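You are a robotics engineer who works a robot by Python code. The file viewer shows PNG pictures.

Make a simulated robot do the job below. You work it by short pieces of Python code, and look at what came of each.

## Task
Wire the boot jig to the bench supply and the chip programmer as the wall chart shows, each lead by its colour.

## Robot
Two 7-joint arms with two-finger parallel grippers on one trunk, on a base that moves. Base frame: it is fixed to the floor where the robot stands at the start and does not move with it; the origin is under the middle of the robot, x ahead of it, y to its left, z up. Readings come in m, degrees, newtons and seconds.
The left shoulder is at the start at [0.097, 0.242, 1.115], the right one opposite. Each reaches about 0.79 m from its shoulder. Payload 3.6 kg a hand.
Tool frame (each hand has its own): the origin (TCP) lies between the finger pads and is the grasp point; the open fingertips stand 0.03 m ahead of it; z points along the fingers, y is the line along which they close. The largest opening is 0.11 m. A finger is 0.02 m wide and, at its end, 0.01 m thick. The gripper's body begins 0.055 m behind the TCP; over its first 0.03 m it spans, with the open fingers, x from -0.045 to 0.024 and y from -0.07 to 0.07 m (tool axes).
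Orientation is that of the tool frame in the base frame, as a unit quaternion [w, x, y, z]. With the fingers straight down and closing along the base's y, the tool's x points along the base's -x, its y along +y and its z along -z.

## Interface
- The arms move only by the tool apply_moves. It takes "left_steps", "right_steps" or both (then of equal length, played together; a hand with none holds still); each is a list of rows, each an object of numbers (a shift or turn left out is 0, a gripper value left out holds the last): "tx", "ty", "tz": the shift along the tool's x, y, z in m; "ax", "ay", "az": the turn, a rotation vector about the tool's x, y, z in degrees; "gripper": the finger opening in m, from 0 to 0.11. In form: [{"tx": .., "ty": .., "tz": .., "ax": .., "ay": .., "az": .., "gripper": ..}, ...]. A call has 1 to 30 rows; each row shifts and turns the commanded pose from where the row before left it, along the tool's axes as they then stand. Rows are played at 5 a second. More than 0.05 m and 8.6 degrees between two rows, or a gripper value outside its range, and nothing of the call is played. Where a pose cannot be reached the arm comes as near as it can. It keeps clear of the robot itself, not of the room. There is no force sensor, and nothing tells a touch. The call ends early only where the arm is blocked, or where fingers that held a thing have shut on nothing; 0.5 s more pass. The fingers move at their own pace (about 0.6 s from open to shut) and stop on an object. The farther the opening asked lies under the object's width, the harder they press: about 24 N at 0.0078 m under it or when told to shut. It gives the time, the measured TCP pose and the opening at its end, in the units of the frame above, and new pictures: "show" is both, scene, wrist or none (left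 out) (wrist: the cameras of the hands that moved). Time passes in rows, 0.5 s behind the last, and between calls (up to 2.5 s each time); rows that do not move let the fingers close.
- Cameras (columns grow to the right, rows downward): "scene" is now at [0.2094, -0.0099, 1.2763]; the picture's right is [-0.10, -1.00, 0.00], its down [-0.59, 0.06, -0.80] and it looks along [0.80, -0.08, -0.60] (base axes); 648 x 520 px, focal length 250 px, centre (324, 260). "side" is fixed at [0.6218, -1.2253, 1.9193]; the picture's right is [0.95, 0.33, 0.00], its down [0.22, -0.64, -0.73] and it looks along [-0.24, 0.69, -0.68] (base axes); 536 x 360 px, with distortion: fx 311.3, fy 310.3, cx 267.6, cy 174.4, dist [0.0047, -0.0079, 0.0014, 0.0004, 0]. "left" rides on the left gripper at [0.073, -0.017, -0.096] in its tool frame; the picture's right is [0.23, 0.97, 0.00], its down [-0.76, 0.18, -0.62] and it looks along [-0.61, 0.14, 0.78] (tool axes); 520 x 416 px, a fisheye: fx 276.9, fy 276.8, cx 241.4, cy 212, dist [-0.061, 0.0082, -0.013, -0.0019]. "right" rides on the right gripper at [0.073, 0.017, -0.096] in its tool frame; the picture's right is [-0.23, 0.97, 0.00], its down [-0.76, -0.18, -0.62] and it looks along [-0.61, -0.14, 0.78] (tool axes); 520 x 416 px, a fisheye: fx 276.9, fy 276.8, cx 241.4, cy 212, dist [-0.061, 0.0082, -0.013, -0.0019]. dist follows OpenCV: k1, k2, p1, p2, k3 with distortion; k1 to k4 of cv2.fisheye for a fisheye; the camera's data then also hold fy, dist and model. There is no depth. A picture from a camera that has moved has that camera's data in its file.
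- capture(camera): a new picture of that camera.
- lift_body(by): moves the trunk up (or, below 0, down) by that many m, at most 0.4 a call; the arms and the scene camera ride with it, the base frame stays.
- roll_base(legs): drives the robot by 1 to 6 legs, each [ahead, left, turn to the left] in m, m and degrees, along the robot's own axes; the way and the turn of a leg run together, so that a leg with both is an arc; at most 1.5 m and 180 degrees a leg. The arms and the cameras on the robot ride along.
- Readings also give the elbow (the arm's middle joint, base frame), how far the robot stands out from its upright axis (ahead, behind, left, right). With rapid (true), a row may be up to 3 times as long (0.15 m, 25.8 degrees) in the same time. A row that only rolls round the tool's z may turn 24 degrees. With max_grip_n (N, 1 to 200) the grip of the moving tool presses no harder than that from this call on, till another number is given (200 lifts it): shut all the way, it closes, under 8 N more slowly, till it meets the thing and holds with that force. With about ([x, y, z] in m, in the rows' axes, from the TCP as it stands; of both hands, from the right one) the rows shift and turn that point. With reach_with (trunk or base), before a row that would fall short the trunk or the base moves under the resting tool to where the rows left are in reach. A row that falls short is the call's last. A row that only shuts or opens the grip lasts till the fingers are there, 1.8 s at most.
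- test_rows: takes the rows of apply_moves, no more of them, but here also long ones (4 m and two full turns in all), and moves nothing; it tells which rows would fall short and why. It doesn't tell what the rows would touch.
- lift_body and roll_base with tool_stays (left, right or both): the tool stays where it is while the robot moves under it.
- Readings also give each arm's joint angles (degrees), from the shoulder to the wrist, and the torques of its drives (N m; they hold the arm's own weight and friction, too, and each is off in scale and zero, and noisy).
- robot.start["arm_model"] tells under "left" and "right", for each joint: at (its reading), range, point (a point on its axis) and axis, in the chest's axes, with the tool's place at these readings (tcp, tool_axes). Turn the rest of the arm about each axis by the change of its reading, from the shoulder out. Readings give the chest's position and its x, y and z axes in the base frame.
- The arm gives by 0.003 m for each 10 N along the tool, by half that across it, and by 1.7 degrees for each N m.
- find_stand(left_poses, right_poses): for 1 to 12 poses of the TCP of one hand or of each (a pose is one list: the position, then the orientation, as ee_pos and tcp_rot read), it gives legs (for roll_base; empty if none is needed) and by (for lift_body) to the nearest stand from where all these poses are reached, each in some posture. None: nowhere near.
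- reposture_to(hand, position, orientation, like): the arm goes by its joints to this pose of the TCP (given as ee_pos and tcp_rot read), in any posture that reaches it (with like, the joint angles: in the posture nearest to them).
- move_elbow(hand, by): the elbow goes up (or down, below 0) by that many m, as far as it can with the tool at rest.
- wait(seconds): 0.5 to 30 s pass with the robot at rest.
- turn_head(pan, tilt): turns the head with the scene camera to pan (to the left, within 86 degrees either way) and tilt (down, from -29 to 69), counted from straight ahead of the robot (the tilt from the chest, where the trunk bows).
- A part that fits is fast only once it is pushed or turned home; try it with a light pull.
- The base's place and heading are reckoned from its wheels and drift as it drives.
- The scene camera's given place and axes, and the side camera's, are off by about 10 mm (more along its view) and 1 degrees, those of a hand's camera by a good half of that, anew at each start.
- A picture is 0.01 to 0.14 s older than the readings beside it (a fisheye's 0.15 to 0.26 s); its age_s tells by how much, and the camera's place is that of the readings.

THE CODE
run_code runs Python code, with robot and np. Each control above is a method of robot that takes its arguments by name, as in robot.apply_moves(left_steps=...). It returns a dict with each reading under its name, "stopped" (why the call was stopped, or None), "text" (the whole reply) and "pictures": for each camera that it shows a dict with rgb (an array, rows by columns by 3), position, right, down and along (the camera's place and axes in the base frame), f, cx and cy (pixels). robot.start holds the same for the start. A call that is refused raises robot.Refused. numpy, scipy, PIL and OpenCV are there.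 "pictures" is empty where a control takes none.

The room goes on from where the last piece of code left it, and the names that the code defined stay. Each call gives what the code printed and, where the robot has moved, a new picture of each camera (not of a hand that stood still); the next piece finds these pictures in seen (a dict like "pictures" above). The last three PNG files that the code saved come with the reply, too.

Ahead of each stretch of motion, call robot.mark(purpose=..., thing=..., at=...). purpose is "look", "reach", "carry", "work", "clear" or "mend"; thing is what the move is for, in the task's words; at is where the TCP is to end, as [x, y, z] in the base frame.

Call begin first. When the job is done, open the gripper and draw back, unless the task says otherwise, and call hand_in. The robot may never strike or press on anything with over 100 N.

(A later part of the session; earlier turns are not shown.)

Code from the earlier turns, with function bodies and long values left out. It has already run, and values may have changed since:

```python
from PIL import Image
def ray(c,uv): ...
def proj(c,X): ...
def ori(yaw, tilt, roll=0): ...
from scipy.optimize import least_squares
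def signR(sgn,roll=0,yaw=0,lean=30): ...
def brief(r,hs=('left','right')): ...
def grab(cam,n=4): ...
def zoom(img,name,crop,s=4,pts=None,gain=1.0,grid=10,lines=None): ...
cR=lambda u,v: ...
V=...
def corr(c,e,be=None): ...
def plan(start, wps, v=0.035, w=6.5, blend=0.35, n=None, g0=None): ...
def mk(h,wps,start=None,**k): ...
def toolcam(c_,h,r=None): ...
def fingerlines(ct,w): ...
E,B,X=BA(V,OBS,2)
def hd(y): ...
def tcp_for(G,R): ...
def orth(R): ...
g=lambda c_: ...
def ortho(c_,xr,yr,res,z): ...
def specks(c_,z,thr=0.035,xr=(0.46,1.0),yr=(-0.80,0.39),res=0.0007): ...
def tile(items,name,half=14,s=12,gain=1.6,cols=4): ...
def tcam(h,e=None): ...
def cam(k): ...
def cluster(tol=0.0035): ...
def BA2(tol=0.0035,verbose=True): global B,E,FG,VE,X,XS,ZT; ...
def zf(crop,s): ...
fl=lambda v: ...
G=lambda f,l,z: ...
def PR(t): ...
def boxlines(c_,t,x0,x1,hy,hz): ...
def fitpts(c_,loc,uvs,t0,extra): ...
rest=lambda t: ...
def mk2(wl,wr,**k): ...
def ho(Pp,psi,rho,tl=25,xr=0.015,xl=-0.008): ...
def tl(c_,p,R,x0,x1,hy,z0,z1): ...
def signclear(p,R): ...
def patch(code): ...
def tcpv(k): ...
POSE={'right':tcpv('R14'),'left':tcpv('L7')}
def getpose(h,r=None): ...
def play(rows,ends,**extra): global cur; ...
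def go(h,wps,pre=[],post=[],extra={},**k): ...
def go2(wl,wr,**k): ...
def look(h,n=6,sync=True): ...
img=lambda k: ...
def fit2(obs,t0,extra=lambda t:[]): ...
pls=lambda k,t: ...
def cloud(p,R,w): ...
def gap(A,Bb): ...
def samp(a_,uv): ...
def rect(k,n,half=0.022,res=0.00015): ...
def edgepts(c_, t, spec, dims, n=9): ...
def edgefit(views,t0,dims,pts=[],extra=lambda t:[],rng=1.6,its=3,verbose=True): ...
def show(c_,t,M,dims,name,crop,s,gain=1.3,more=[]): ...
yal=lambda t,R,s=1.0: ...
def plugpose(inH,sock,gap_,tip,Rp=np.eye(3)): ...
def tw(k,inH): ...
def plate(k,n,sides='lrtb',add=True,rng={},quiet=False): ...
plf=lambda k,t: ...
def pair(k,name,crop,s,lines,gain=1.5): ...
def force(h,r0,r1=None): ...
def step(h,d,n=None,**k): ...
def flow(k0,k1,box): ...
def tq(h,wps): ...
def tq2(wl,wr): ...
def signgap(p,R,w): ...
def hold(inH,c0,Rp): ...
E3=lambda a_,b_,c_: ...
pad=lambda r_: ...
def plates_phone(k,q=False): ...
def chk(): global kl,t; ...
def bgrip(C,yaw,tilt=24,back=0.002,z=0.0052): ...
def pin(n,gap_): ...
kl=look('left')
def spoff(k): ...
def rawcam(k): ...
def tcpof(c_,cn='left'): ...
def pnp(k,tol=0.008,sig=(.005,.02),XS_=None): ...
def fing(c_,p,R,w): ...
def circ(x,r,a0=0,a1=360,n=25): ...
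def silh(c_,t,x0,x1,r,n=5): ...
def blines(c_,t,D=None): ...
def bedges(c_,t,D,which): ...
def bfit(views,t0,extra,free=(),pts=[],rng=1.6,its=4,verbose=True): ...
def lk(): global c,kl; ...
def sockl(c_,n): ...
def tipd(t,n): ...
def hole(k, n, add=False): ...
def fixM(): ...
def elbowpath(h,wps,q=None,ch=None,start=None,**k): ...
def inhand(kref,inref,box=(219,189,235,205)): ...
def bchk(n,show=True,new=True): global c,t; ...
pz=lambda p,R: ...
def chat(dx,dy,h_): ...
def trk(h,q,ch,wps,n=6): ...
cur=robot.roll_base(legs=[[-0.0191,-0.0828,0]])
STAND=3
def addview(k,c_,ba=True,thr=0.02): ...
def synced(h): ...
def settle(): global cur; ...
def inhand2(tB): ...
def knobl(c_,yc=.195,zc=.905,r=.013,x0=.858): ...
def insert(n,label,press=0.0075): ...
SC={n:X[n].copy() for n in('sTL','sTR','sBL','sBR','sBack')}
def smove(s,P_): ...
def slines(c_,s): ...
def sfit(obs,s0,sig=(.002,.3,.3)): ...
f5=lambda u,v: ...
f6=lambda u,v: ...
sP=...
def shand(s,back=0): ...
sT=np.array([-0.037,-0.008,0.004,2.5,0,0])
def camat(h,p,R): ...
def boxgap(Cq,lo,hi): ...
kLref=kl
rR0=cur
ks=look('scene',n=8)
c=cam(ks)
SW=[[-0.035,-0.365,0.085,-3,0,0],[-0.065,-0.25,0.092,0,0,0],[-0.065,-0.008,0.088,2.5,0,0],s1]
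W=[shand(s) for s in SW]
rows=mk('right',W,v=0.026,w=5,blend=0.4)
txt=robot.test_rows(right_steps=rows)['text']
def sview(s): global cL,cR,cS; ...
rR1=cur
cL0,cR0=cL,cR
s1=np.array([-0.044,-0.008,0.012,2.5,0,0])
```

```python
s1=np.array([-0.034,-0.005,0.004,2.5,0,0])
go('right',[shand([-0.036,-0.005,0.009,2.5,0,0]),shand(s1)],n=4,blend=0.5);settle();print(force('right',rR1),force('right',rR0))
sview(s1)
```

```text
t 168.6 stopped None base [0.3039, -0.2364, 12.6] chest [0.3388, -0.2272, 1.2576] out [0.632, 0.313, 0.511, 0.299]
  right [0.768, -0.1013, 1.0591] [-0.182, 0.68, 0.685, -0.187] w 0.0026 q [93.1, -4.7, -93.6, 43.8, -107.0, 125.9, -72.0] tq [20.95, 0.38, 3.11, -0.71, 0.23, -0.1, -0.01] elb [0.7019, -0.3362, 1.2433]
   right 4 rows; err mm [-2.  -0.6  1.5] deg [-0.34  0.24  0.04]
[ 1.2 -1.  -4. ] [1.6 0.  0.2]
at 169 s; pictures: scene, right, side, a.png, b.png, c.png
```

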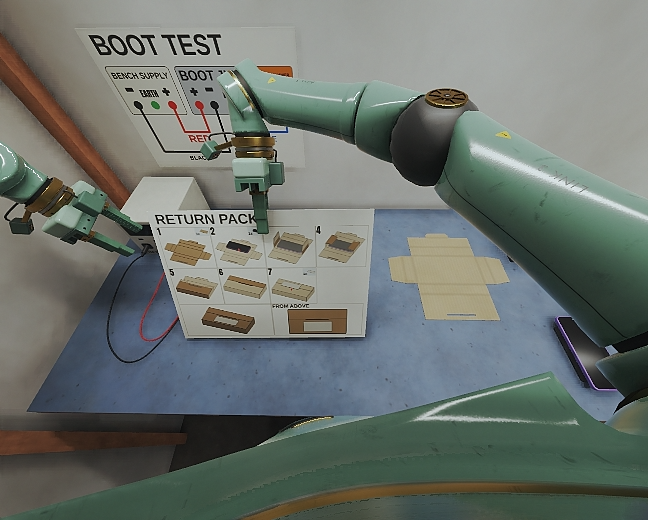

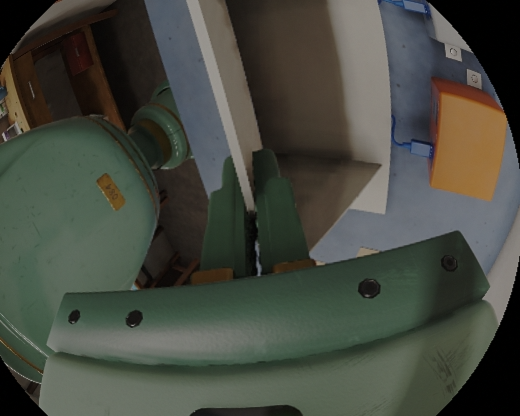

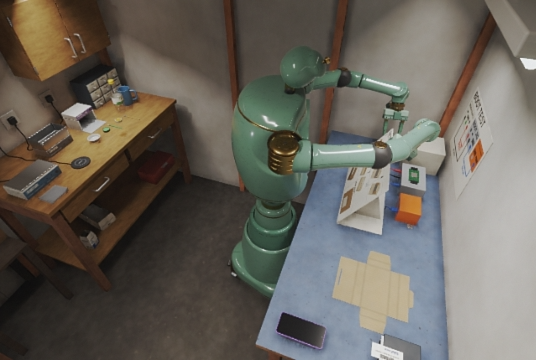

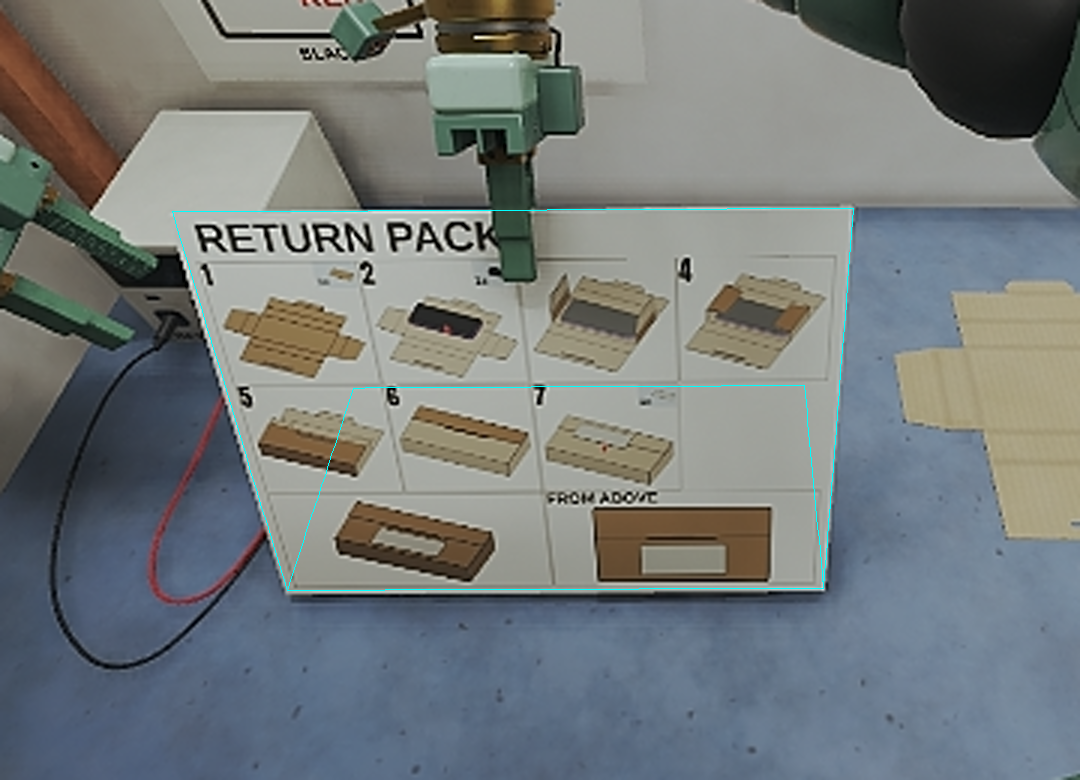

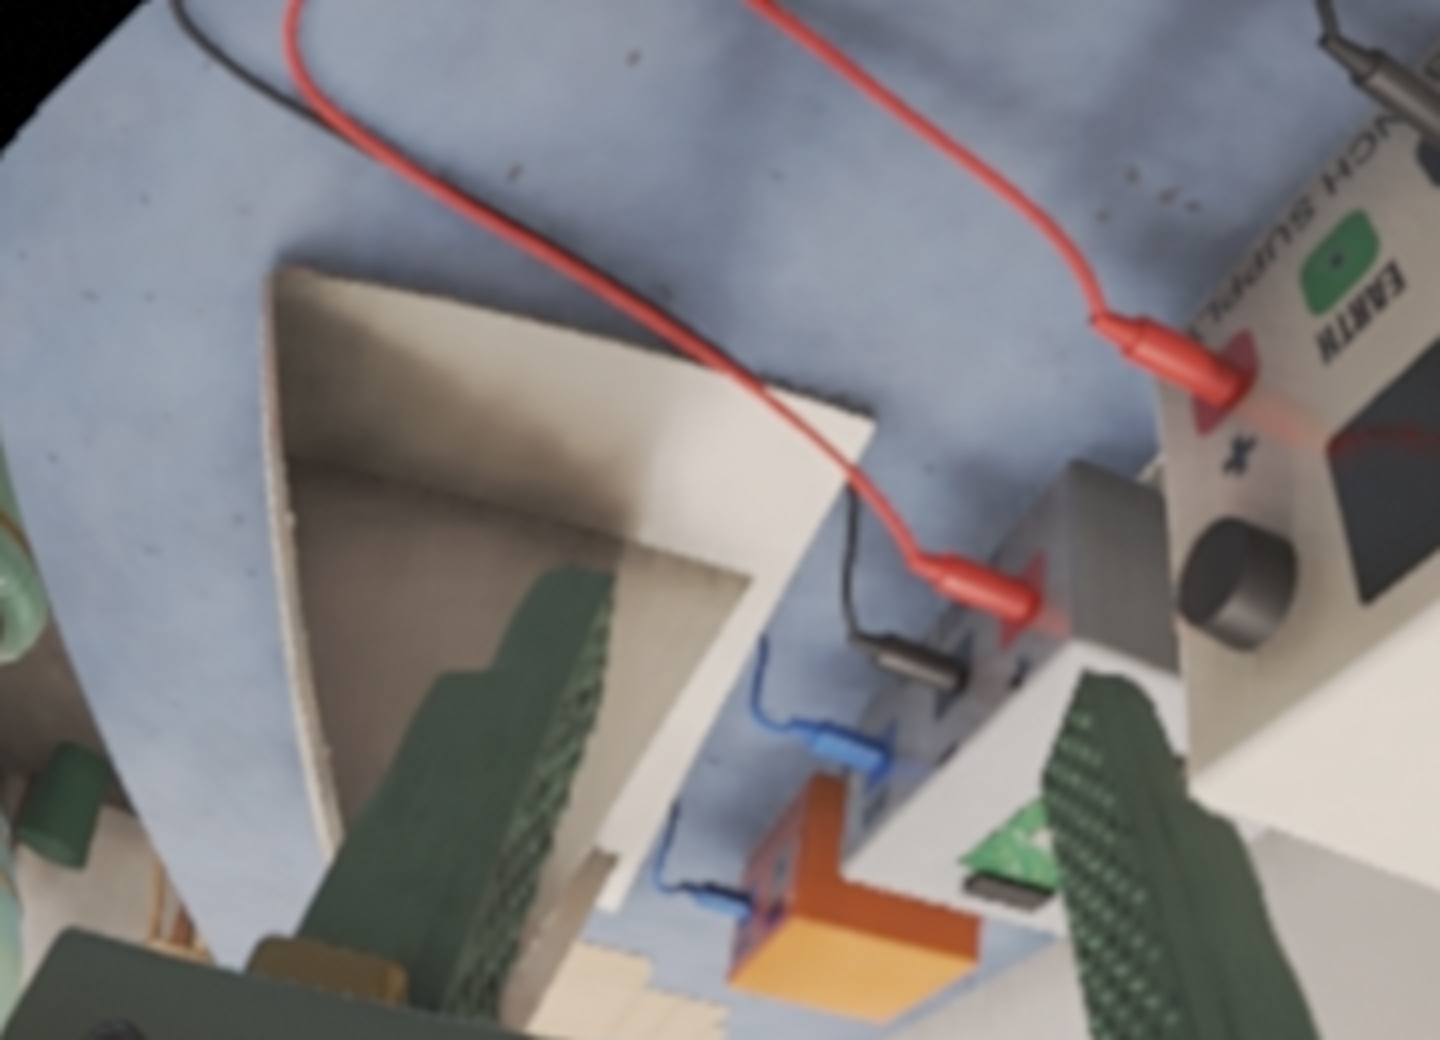

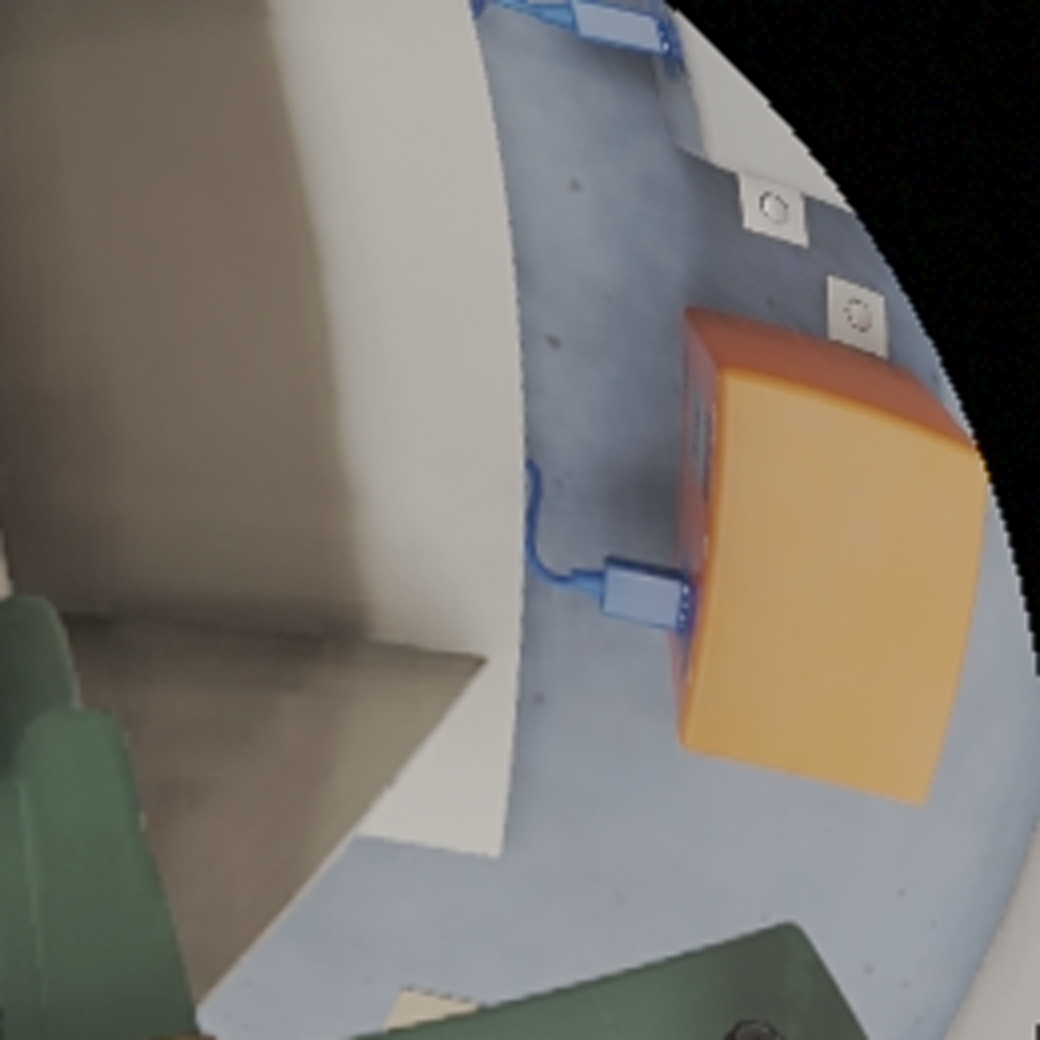

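```python
def cmp(A,Bb,crop,s,name,gain=1.4):
    zoom(A,name,crop,s,gain=gain);a_=np.array(Image.open(name));zoom(Bb,name,crop,s,gain=gain);b_=np.array(Image.open(name));Image.fromarray(np.hstack([a_,b_])).save(name)
cL=corr(grab('left',12),E['left'],B[STAND]);cR=corr(grab('right',12),E['right'],B[STAND])
cmp(img(kLref),cL['rgb'],(205,130,290,205),9,'a.png');cmp(img(kLref),cL['rgb'],(175,208,225,243),15,'b.png')
cmp(cR0['rgb'],cR['rgb'],(400,120,455,165),14,'c.png')
```

```text
at 169 s; pictures: a.png, b.png, c.png
```

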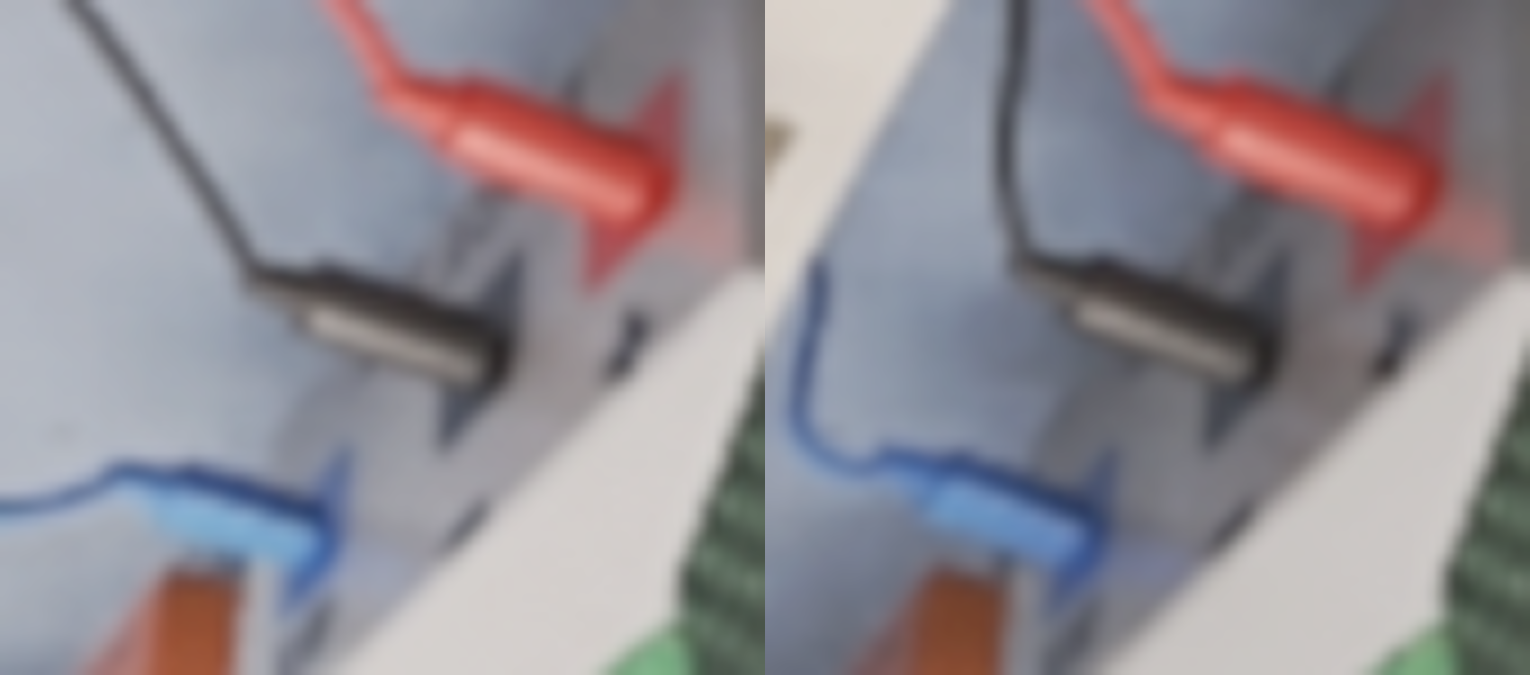

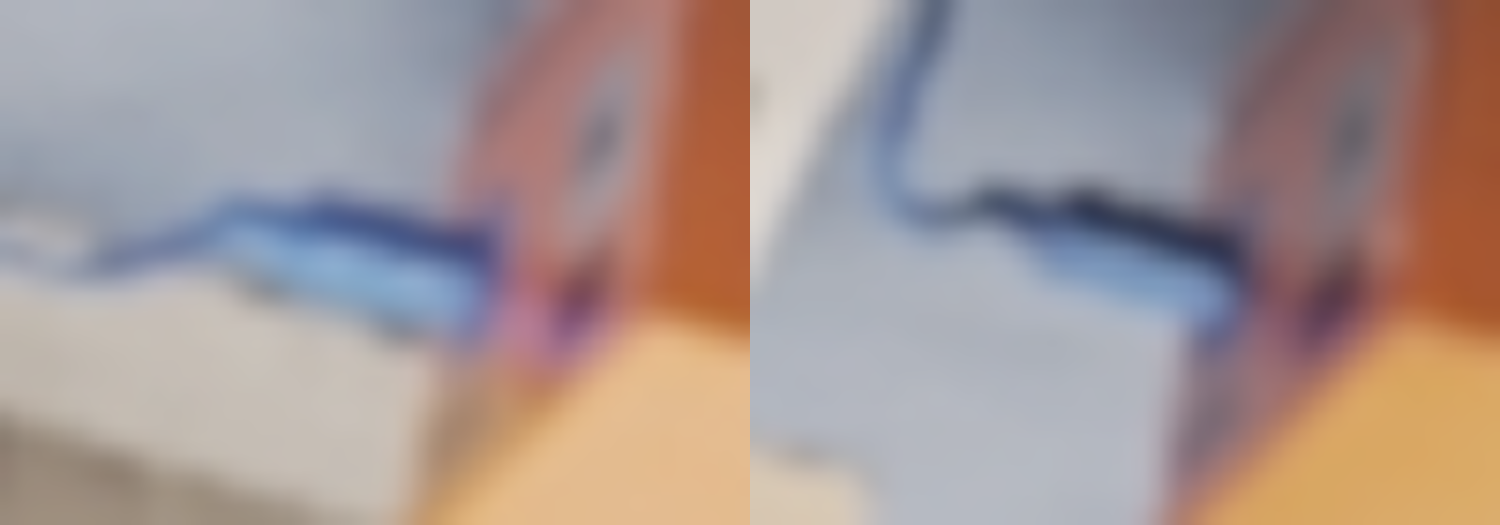

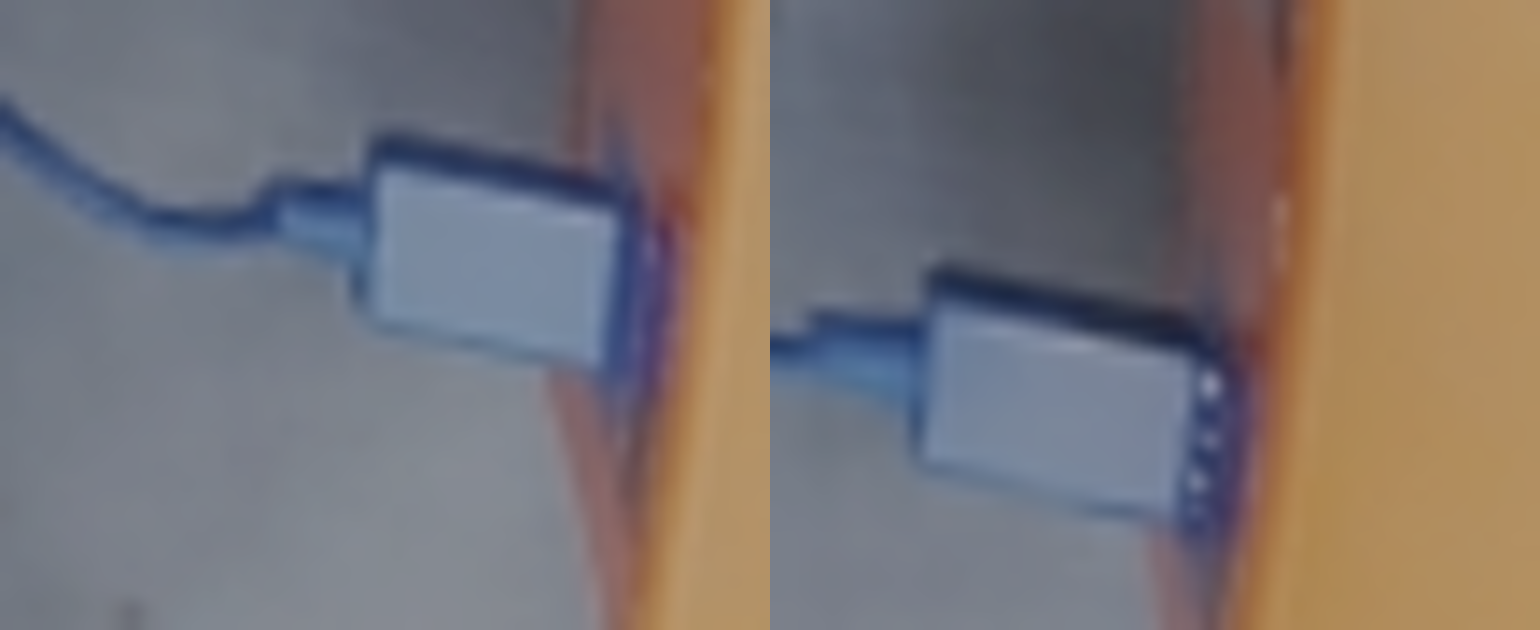

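```python
robot.mark(purpose='clear',thing='sign',at=list(shand(s1,0.055)[0]))
cur=robot.apply_moves(right_steps=[{'gripper':0.05}]);brief(cur,('right',));settle()
sview(s1)
```

```text
t 169.9 stopped None base [0.3039, -0.2363, 12.6] chest [0.3392, -0.2271, 1.2576] out [0.632, 0.313, 0.511, 0.299]
  right [0.7694, -0.0997, 1.0575] [-0.18, 0.679, 0.687, -0.185] w 0.0498 q [93.1, -4.6, -93.5, 43.9, -107.1, 125.6, -71.8] tq [21.46, -0.04, 3.38, -0.37, 0.6, 0.22, -0.03] elb [0.7001, -0.3402, 1.2409]
at 170 s; pictures: scene, right, side, a.png, b.png, c.png
```

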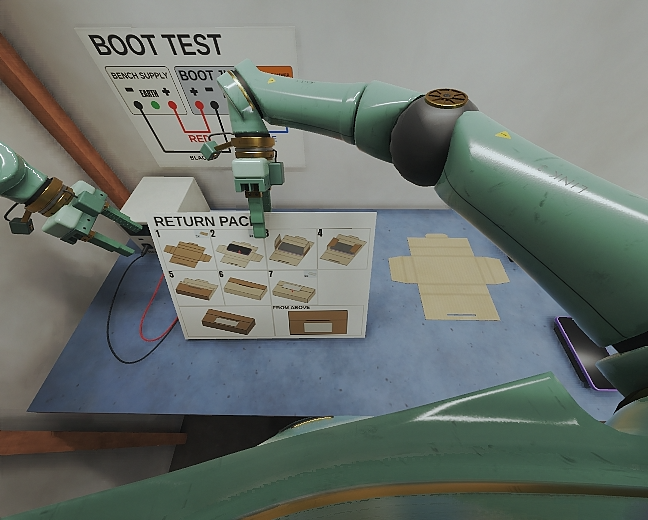

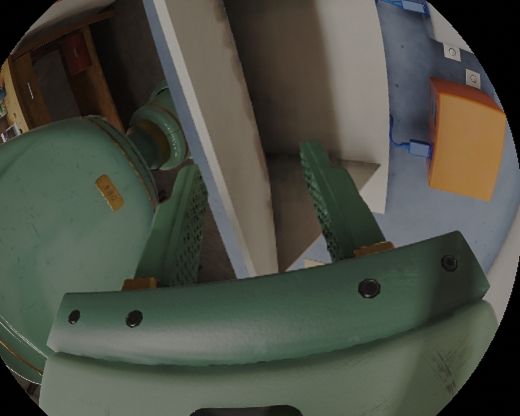

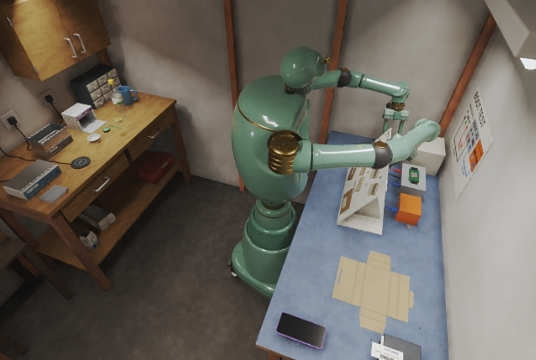

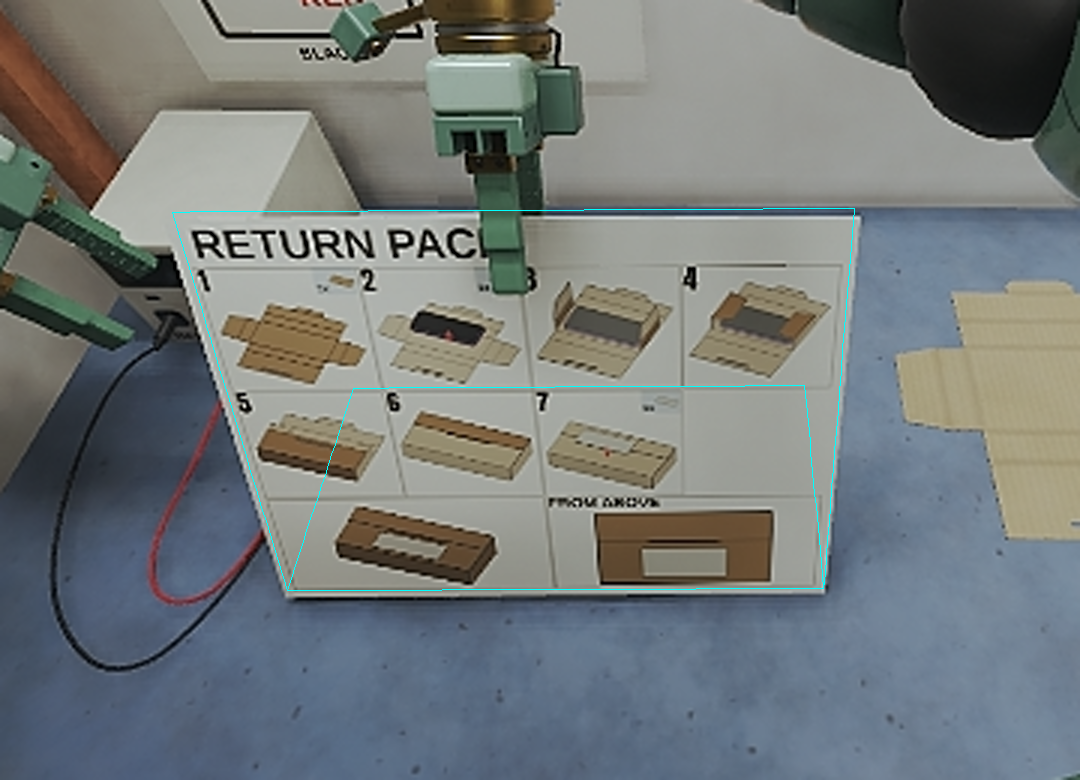

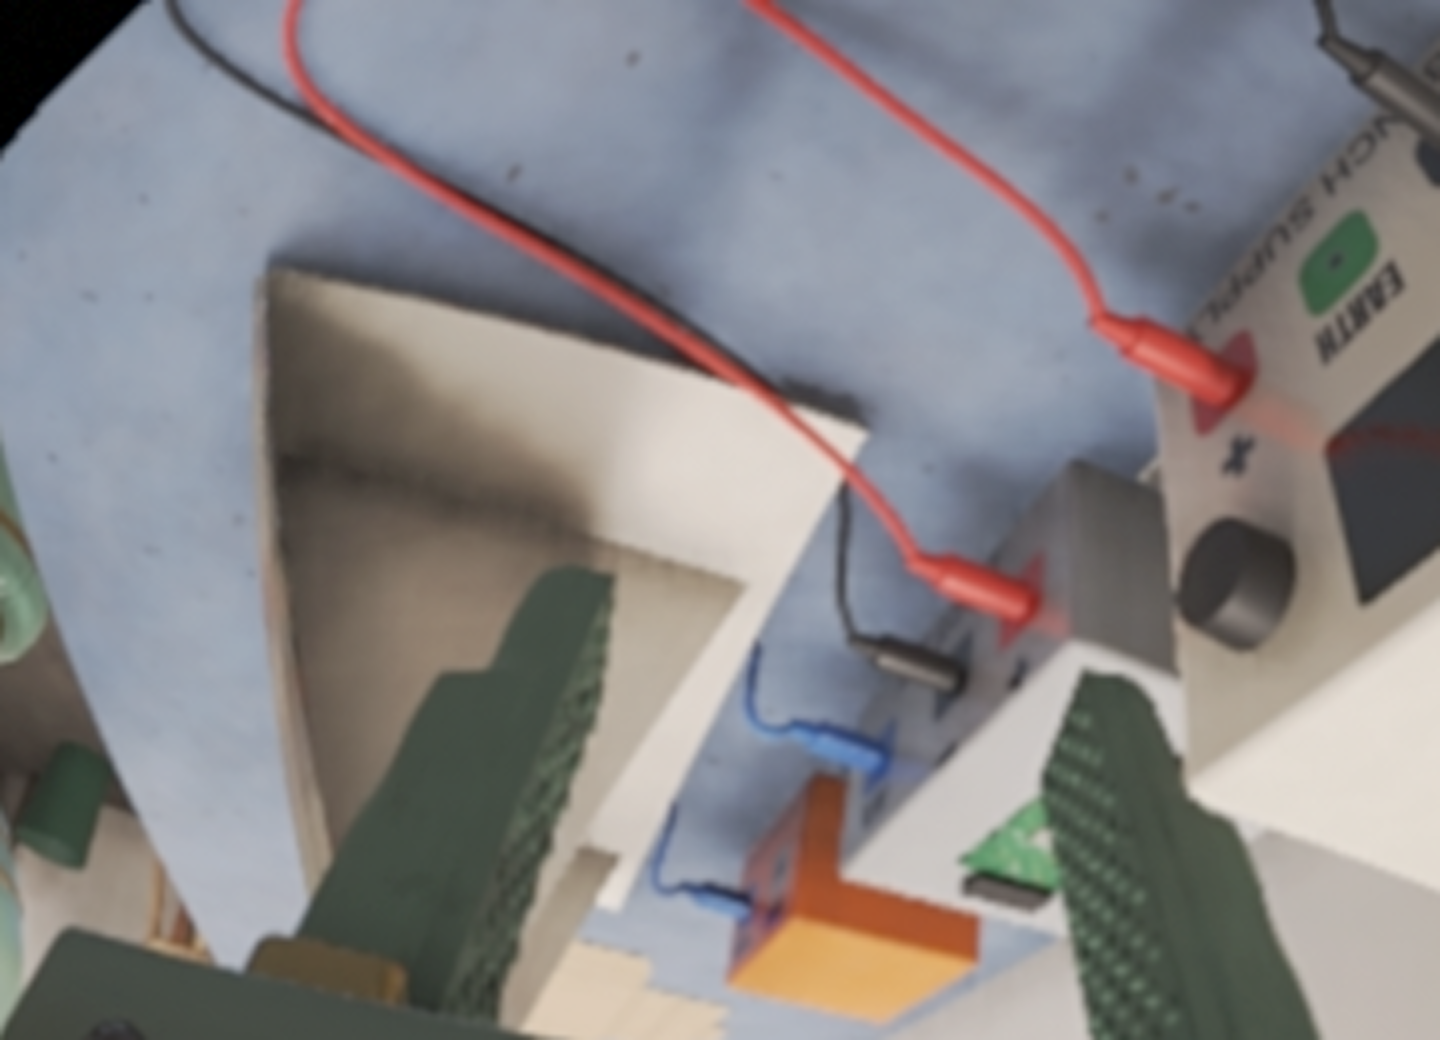

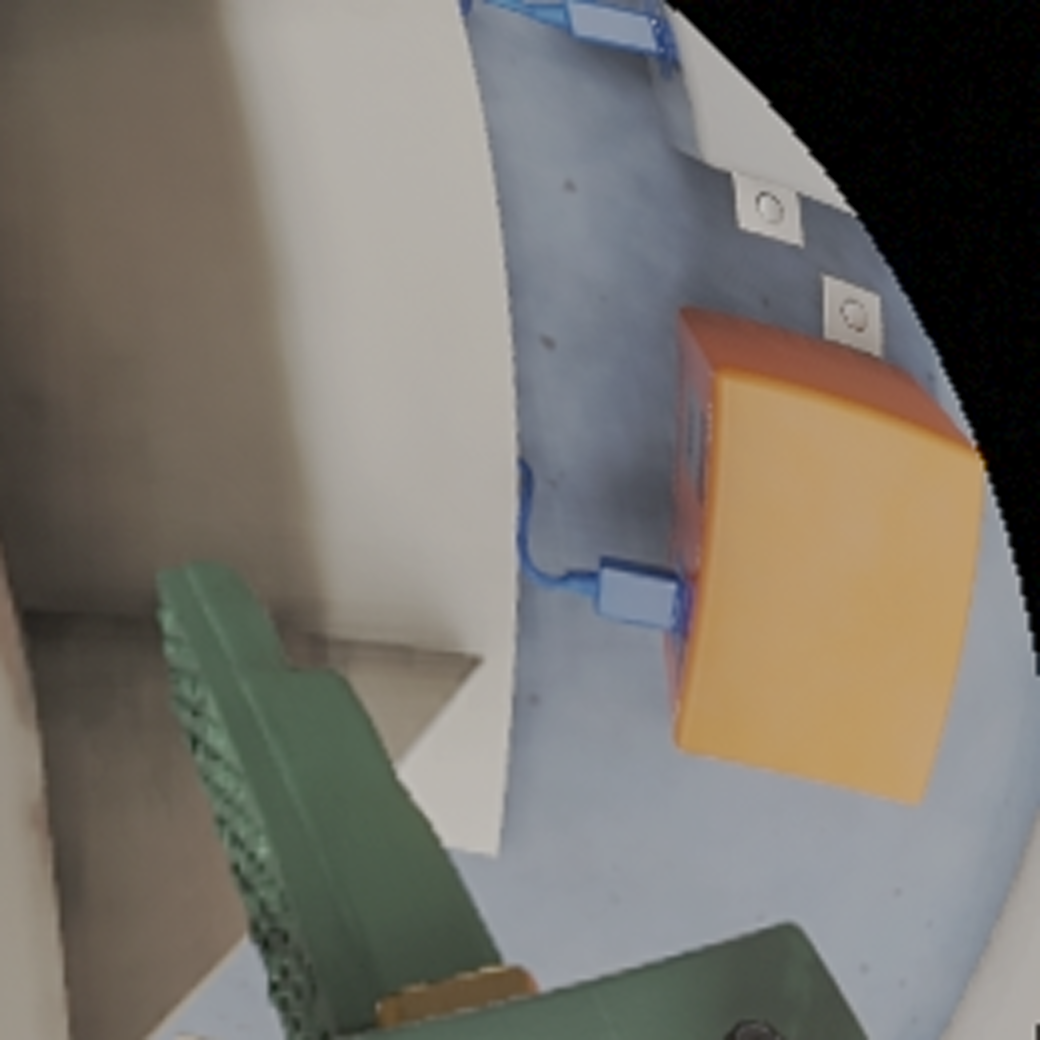

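```python
ks=look('scene',n=10);c=cam(ks);kr=look('right',sync=False);lk()
f3=lambda u,v:(90+(u+.5)/3-.5,140+(v+.5)/3-.5);fL=lambda u,v:(20+(u+.5)/4-.5,(v+.5)/4-.5);fR=lambda u,v:(260+(u+.5)/4-.5,(v+.5)/4-.5)
sF=sfit([(c,'sTL',f3(168,216)),(c,'sTR',f3(861,214)),(c,'sBL',f3(286,597)),(c,'sBR',f3(825,594)),(cam(kl),'sBackL',fL(870,428)),(cam(kl),'sBL',fL(258,272)),(cam(kr),'sBack',fR(499,855))],s1,sig=(.01,3,3))
for n in SC:
    d=smove(sF,SC[n])[0]-SC[n];print(n,np.round(d*1000,1),round(float(np.linalg.norm(d))*1000,1))
zoom(img(ks),'a.png',(120,185,530,360),3.5,lines=slines(c,sF),pts=[proj(c,X[n]) for n in('c1','c3','c4','c5','c6')])
zoom(img(kr),'b.png',(100,0,520,300),3,lines=slines(cam(kr),sF),gain=1.3)
cmp(V['D'][0]['rgb'],grab('side',8)['rgb'],(250,110,470,360),3.4,'c.png',gain=1.1)
```

```text
S98 111 VE [0.01 0.02 0.01] [ 0.    -0.003  0.013] ZT 0.7991
R99 5 VE [-0.08 -0.11 -0.96] [-0.042  0.051 -0.123] ZT 0.7991
  seen-cmd mm [-1.1  -0.97 -0.42] deg [-0.2  -0.12  0.25]
L100 13 VE [ 0.66  0.31 -0.3 ] [-0.102  0.101 -0.004] ZT 0.7991
  seen-cmd mm [ 0.17 -0.22 -0.1 ] deg [ 0.01  0.05 -0.06]
[ 0.2255 -0.2556 -0.1024 87.2542 56.2723 -3.9618] [  47.5  -84.   -50.9   52.8  -64.2 -237.2 -160.  -153.3 -122.4   95.2  137.5  304.9  282.4  -49.3  -10.2   18.8   -1.3]
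sTL [ -53.8 -215.6 -279.5] 357.1
sTR [ 383.1  201.3 -250.1] 499.8
sBL [  97.4 -518.9  -38.2] 529.4
sBR [ 532.  -102.8   -9.6] 541.9
sBack [ 353.7    7.7 -166.5] 391.0
sBackL [ -81.  -408.4 -195.1] 459.8
front [ 314.7 -310.9  -23.9] 443.0
top [ 164.6   -7.2 -264.8] 311.9
card [ 239.7 -159.  -144.3] 321.8
base [ 225.5 -255.6 -102.4] 355.9
back [ 136.3 -200.4 -180.8] 302.4
at 170 s; pictures: a.png, b.png, c.png
```

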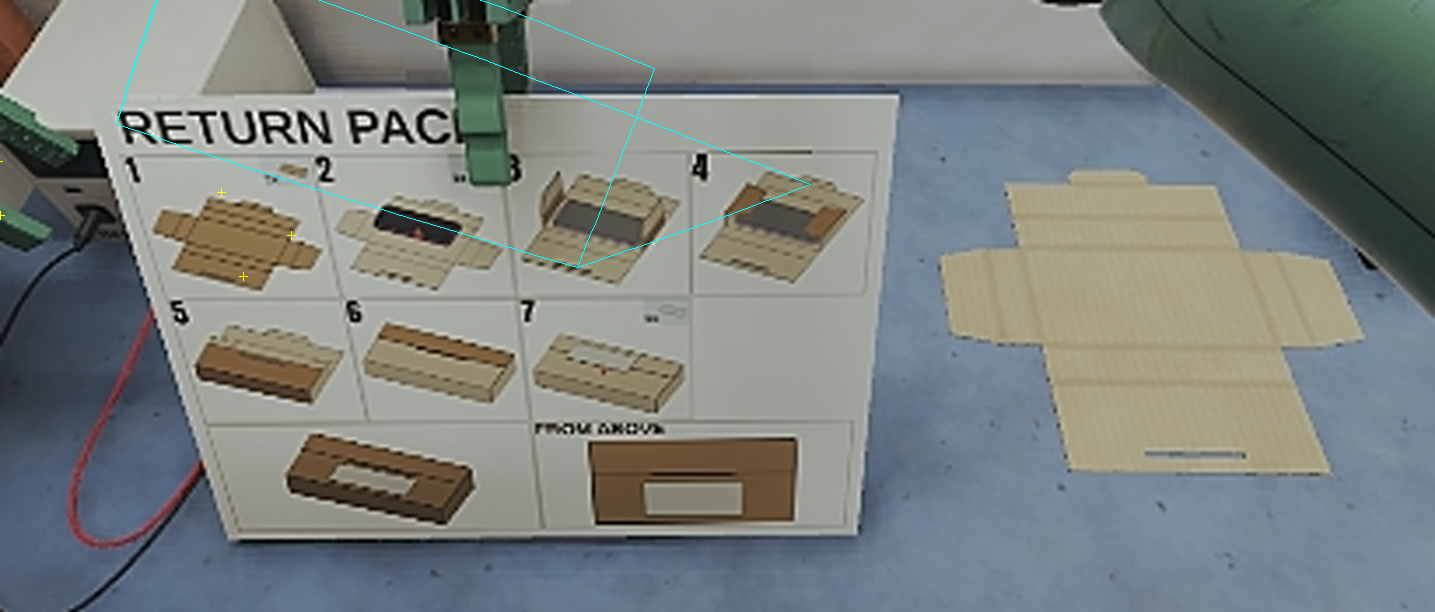

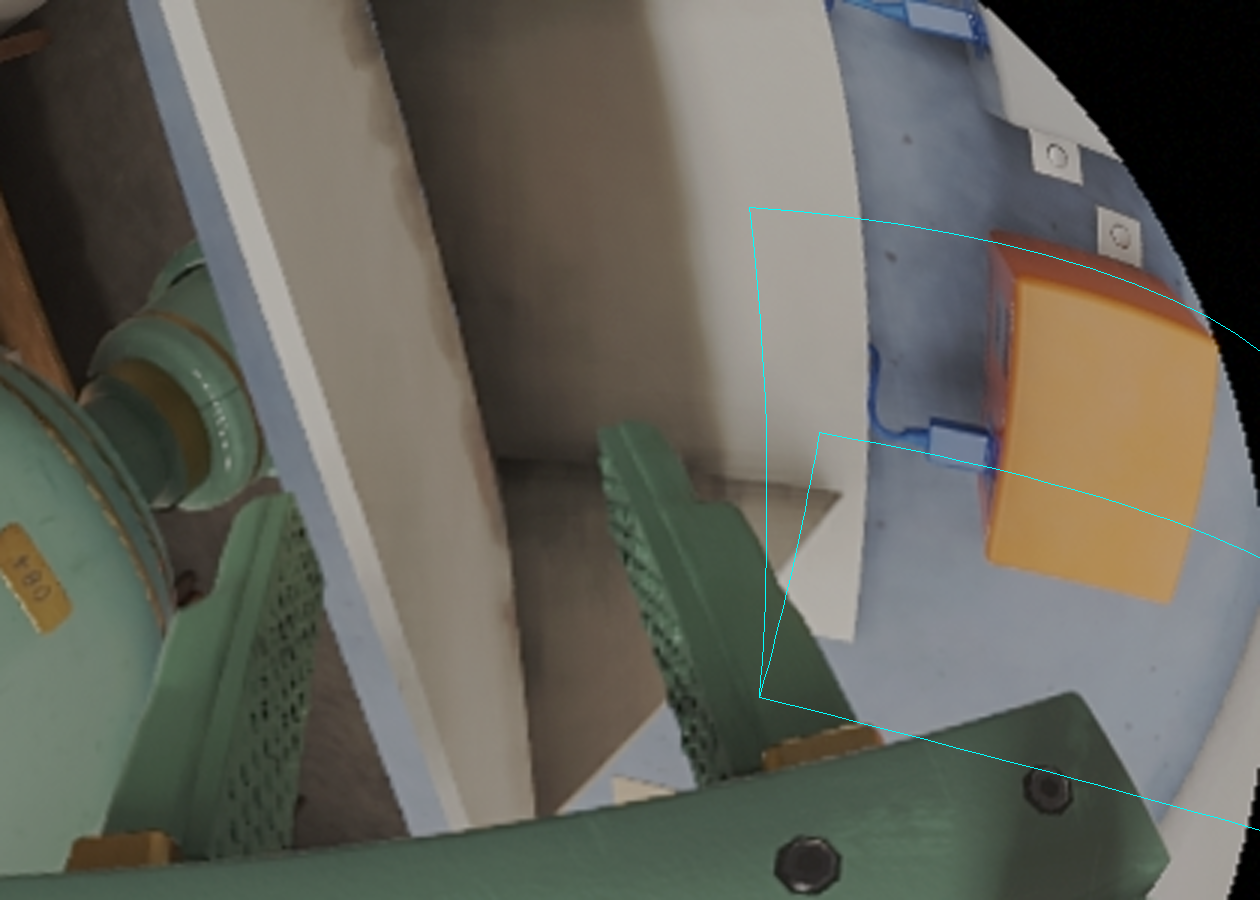

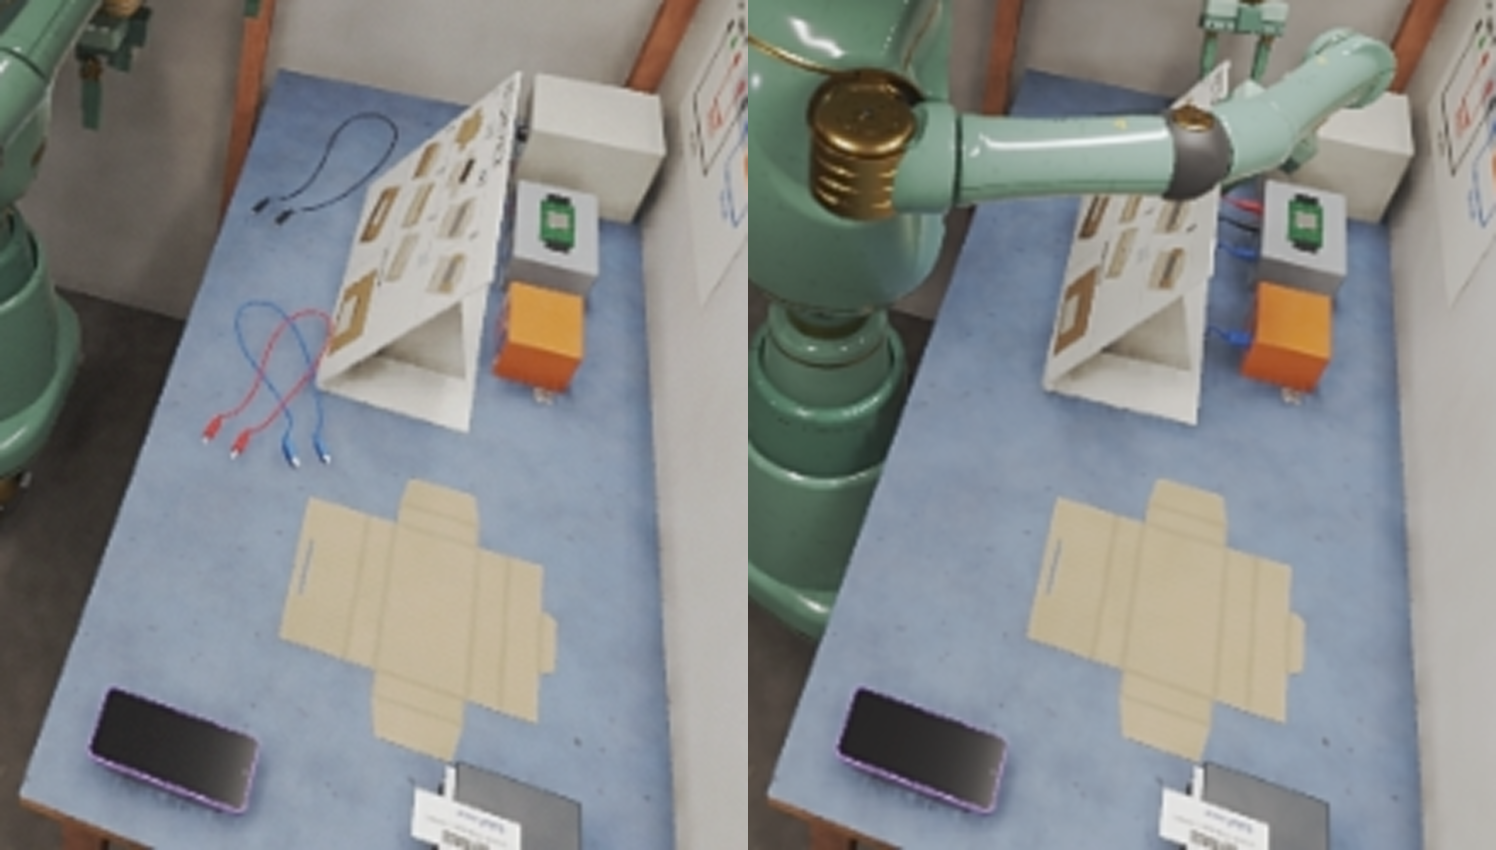

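```python
cs=cam(ks)
sF=sfit([(cs,'sTL',f3(168,216)),(cs,'sTR',f3(861,214)),(cs,'sBL',f3(286,597)),(cs,'sBR',f3(825,594)),(cam(kl),'sBackL',fL(870,428)),(cam(kl),'sBL',fL(258,272)),(cam(kr),'sBack',fR(499,855))],s1,sig=(.01,3,3))
for n in SC:
    d=smove(sF,SC[n])[0]-SC[n];print(n,np.round(d*1000,1),round(float(np.linalg.norm(d))*1000,1))
zoom(img(ks),'a.png',(120,185,530,360),3.5,lines=slines(cs,sF),pts=[proj(cs,X[n]) for n in('c1','c3','c4','c5','c6')])
zoom(img(kr),'b.png',(100,0,520,300),3,lines=slines(cam(kr),sF),gain=1.3)
```

```text
[-0.0357 -0.0049  0.0038  2.9759 -0.9546  0.6149] [ 0.1  0.9 -1.7  0.8  0.2 -1.4 -0.5 -2.7 -1.   0.5  0.7  1.4 -1.8 -1.2  0.4 -0.3  0.2]
sTL [-50.8  -4.9   7. ] 51.5
sTR [-28.8  -5.1   2.2] 29.4
sBL [-46.7  -9.8   4.6] 47.9
sBR [-24.8 -10.   -0.2] 26.7
sBack [-24.6  -0.    2.9] 24.8
sBackL [-46.6   0.1   7.7] 47.2
front [-35.8  -9.9   2.2] 37.2
top [-39.8  -5.    4.6] 40.4
card [-37.8  -7.4   3.4] 38.7
base [-35.7  -4.9   3.8] 36.2
back [-35.6   0.1   5.3] 36.0
at 170 s; pictures: a.png, b.png
```

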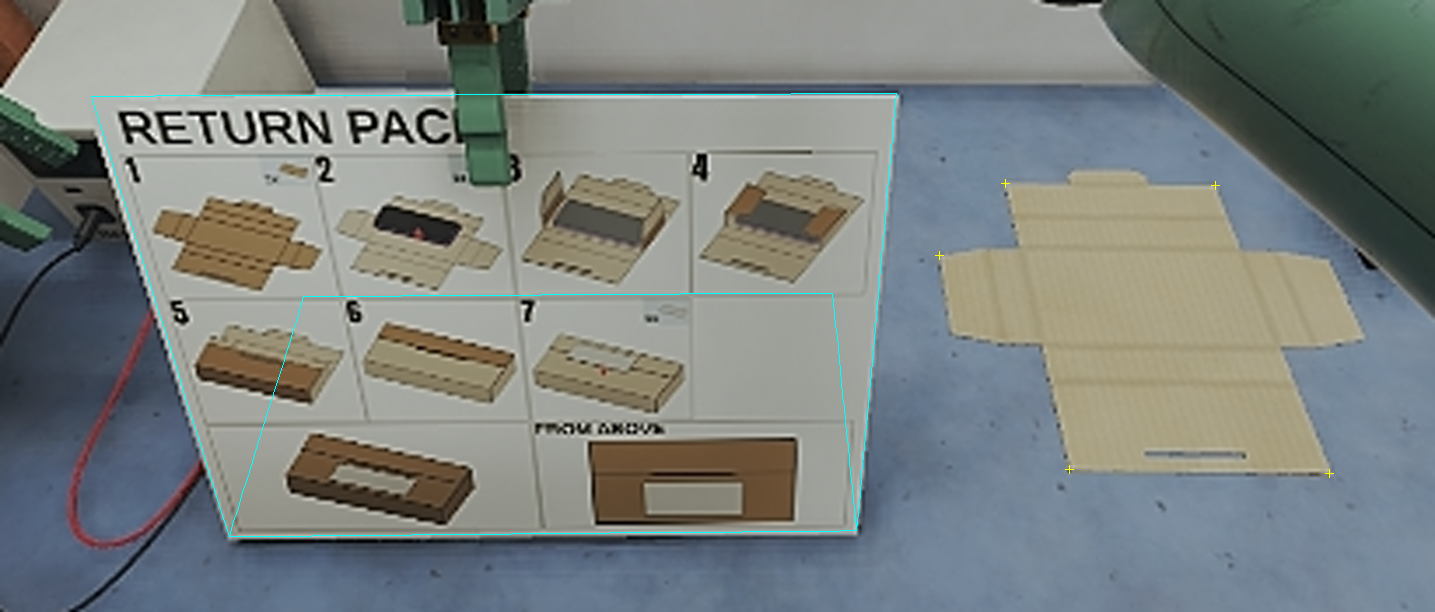

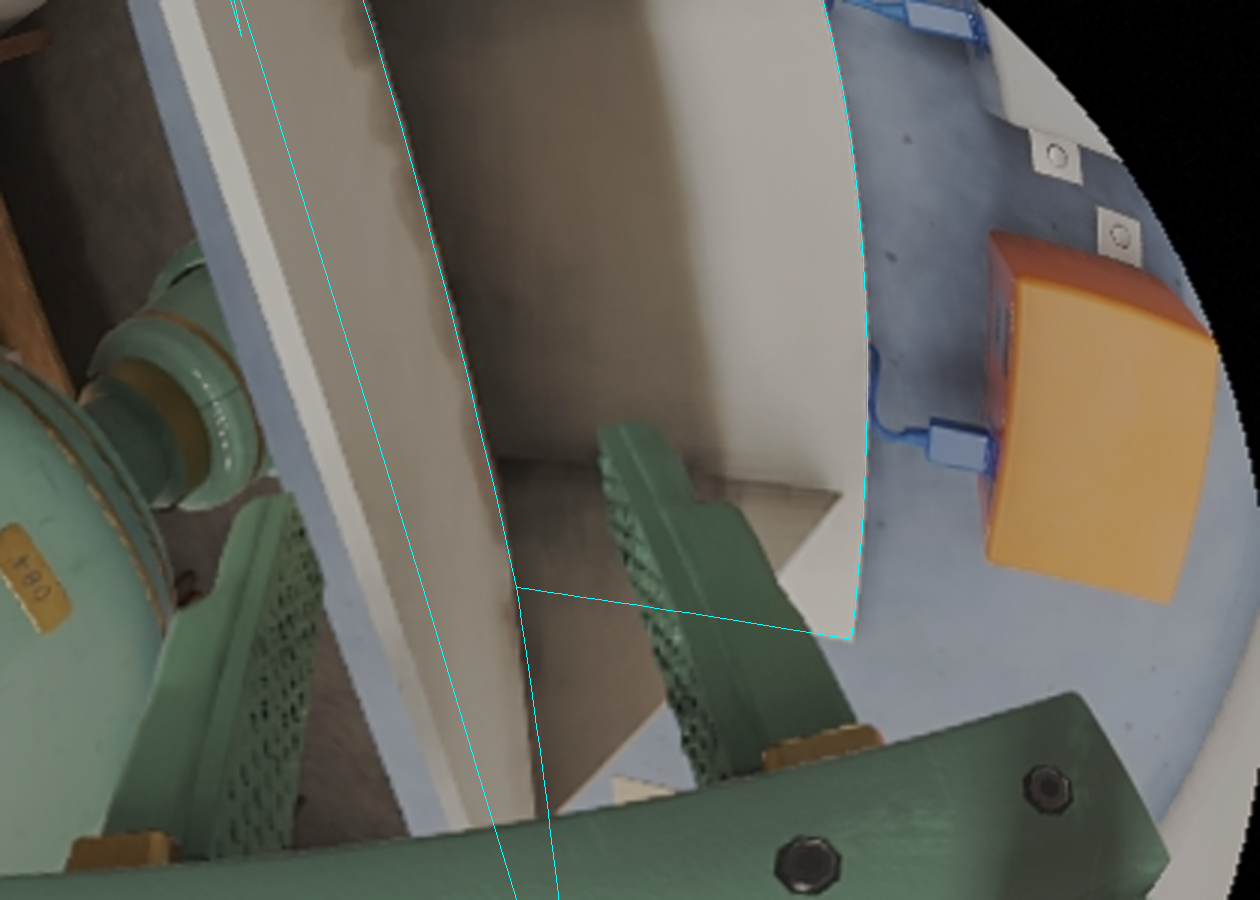

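```python
cr=cam(kr);edge=[(100+(u+.5)/3-.5,(v+.5)/3-.5) for u,v in[(186,20),(300,380),(442,780)]]
obs=[(cs,'sTL',f3(168,216)),(cs,'sTR',f3(861,214)),(cs,'sBL',f3(286,597)),(cs,'sBR',f3(825,594)),(cam(kl),'sBackL',fL(870,428)),(cam(kl),'sBL',fL(258,272)),(cr,'sBack',fR(499,855))]
def res_(s):
    a_,b_=smove(s,[SC['sTL'],SC['sTR']]);nn=np.cross(a_-cr['position'],b_-cr['position']);nn/=np.linalg.norm(nn)
    return np.concatenate([(proj(c_,smove(s,SC[n]))-uv)/.5 for c_,n,uv in obs]+[[ray(cr,uv)[1]@nn*277/3 for uv in edge]])
so=least_squares(res_,sF,x_scale=[.001]*3+[1]*3);sF=so.x;print(np.round(sF,4),np.round(so.fun,1))
print({n:round(float(np.linalg.norm(smove(sF,SC[n])[0]-SC[n]))*1000,1) for n in SC})
POSE['right']=synced('right');p,R=POSE['right']
WR=[(p-R@[0,0,.055]+[-.004,0,.003],R),((0.77,-0.20,1.19),signR(1,0,3,20)),((0.69,-0.36,1.20),signR(1,0,15,5))]
WL=[((0.69,0.225,1.08),ori(-62,22))]
print(elbowpath('left',WL)[0][-1]);rows=mk2(WL,WR,v=0.028,w=6,blend=0.3);print(len(rows['left_steps']),robot.test_rows(**rows)['text'])
def sgap(a,b,w):
    Cq=np.vstack(cloud(a,b,w));pp_,RR=shand(sF);d=(Cq-pp_)@RR
    return round(float(np.linalg.norm(np.stack([np.maximum(np.abs(d[:,0])-0.211,0),np.abs(d[:,1]),np.maximum(-0.014-d[:,2],0)],1),axis=1).min()),3)
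print([sgap(a,b,.05) for a,b,_ in plan(POSE['right'],WR,v=0.028,w=6,blend=0.3,n=30)]);print([sgap(a,b,.06) for a,b,_ in plan(POSE['left'],WL)])
```

```text
[-0.0357 -0.0044  0.0048  3.0446 -1.7011  0.7047] [-2.9  2.1 -1.1  2.2 -0.2 -1.2 -0.9 -2.7 -1.6  2.6  0.2  1.1 -1.7 -0.2  1.8  2.2  1.4]
{'sTL': 55.5, 'sTR': 32.5, 'sBL': 48.2, 'sBR': 26.4, 'sBack': 24.9, 'sBackL': 48.0, 'front': 37.1, 'top': 44.0, 'card': 40.4, 'base': 36.3, 'back': 36.4}
[0.369 0.32  1.25  0.093 0.   ]
16 every row is in reach
[0.017, 0.017, 0.019, 0.02, 0.024, 0.03, 0.031, 0.034, 0.038, 0.044, 0.051, 0.058, 0.064, 0.07, 0.075, 0.079, 0.081, 0.083, 0.084, 0.085, 0.087, 0.089, 0.091, 0.093, 0.096, 0.1, 0.104, 0.109, 0.112, 0.114]
[0.083, 0.078, 0.081, 0.093, 0.104, 0.111]
at 170 s; pictures: scene, side
```

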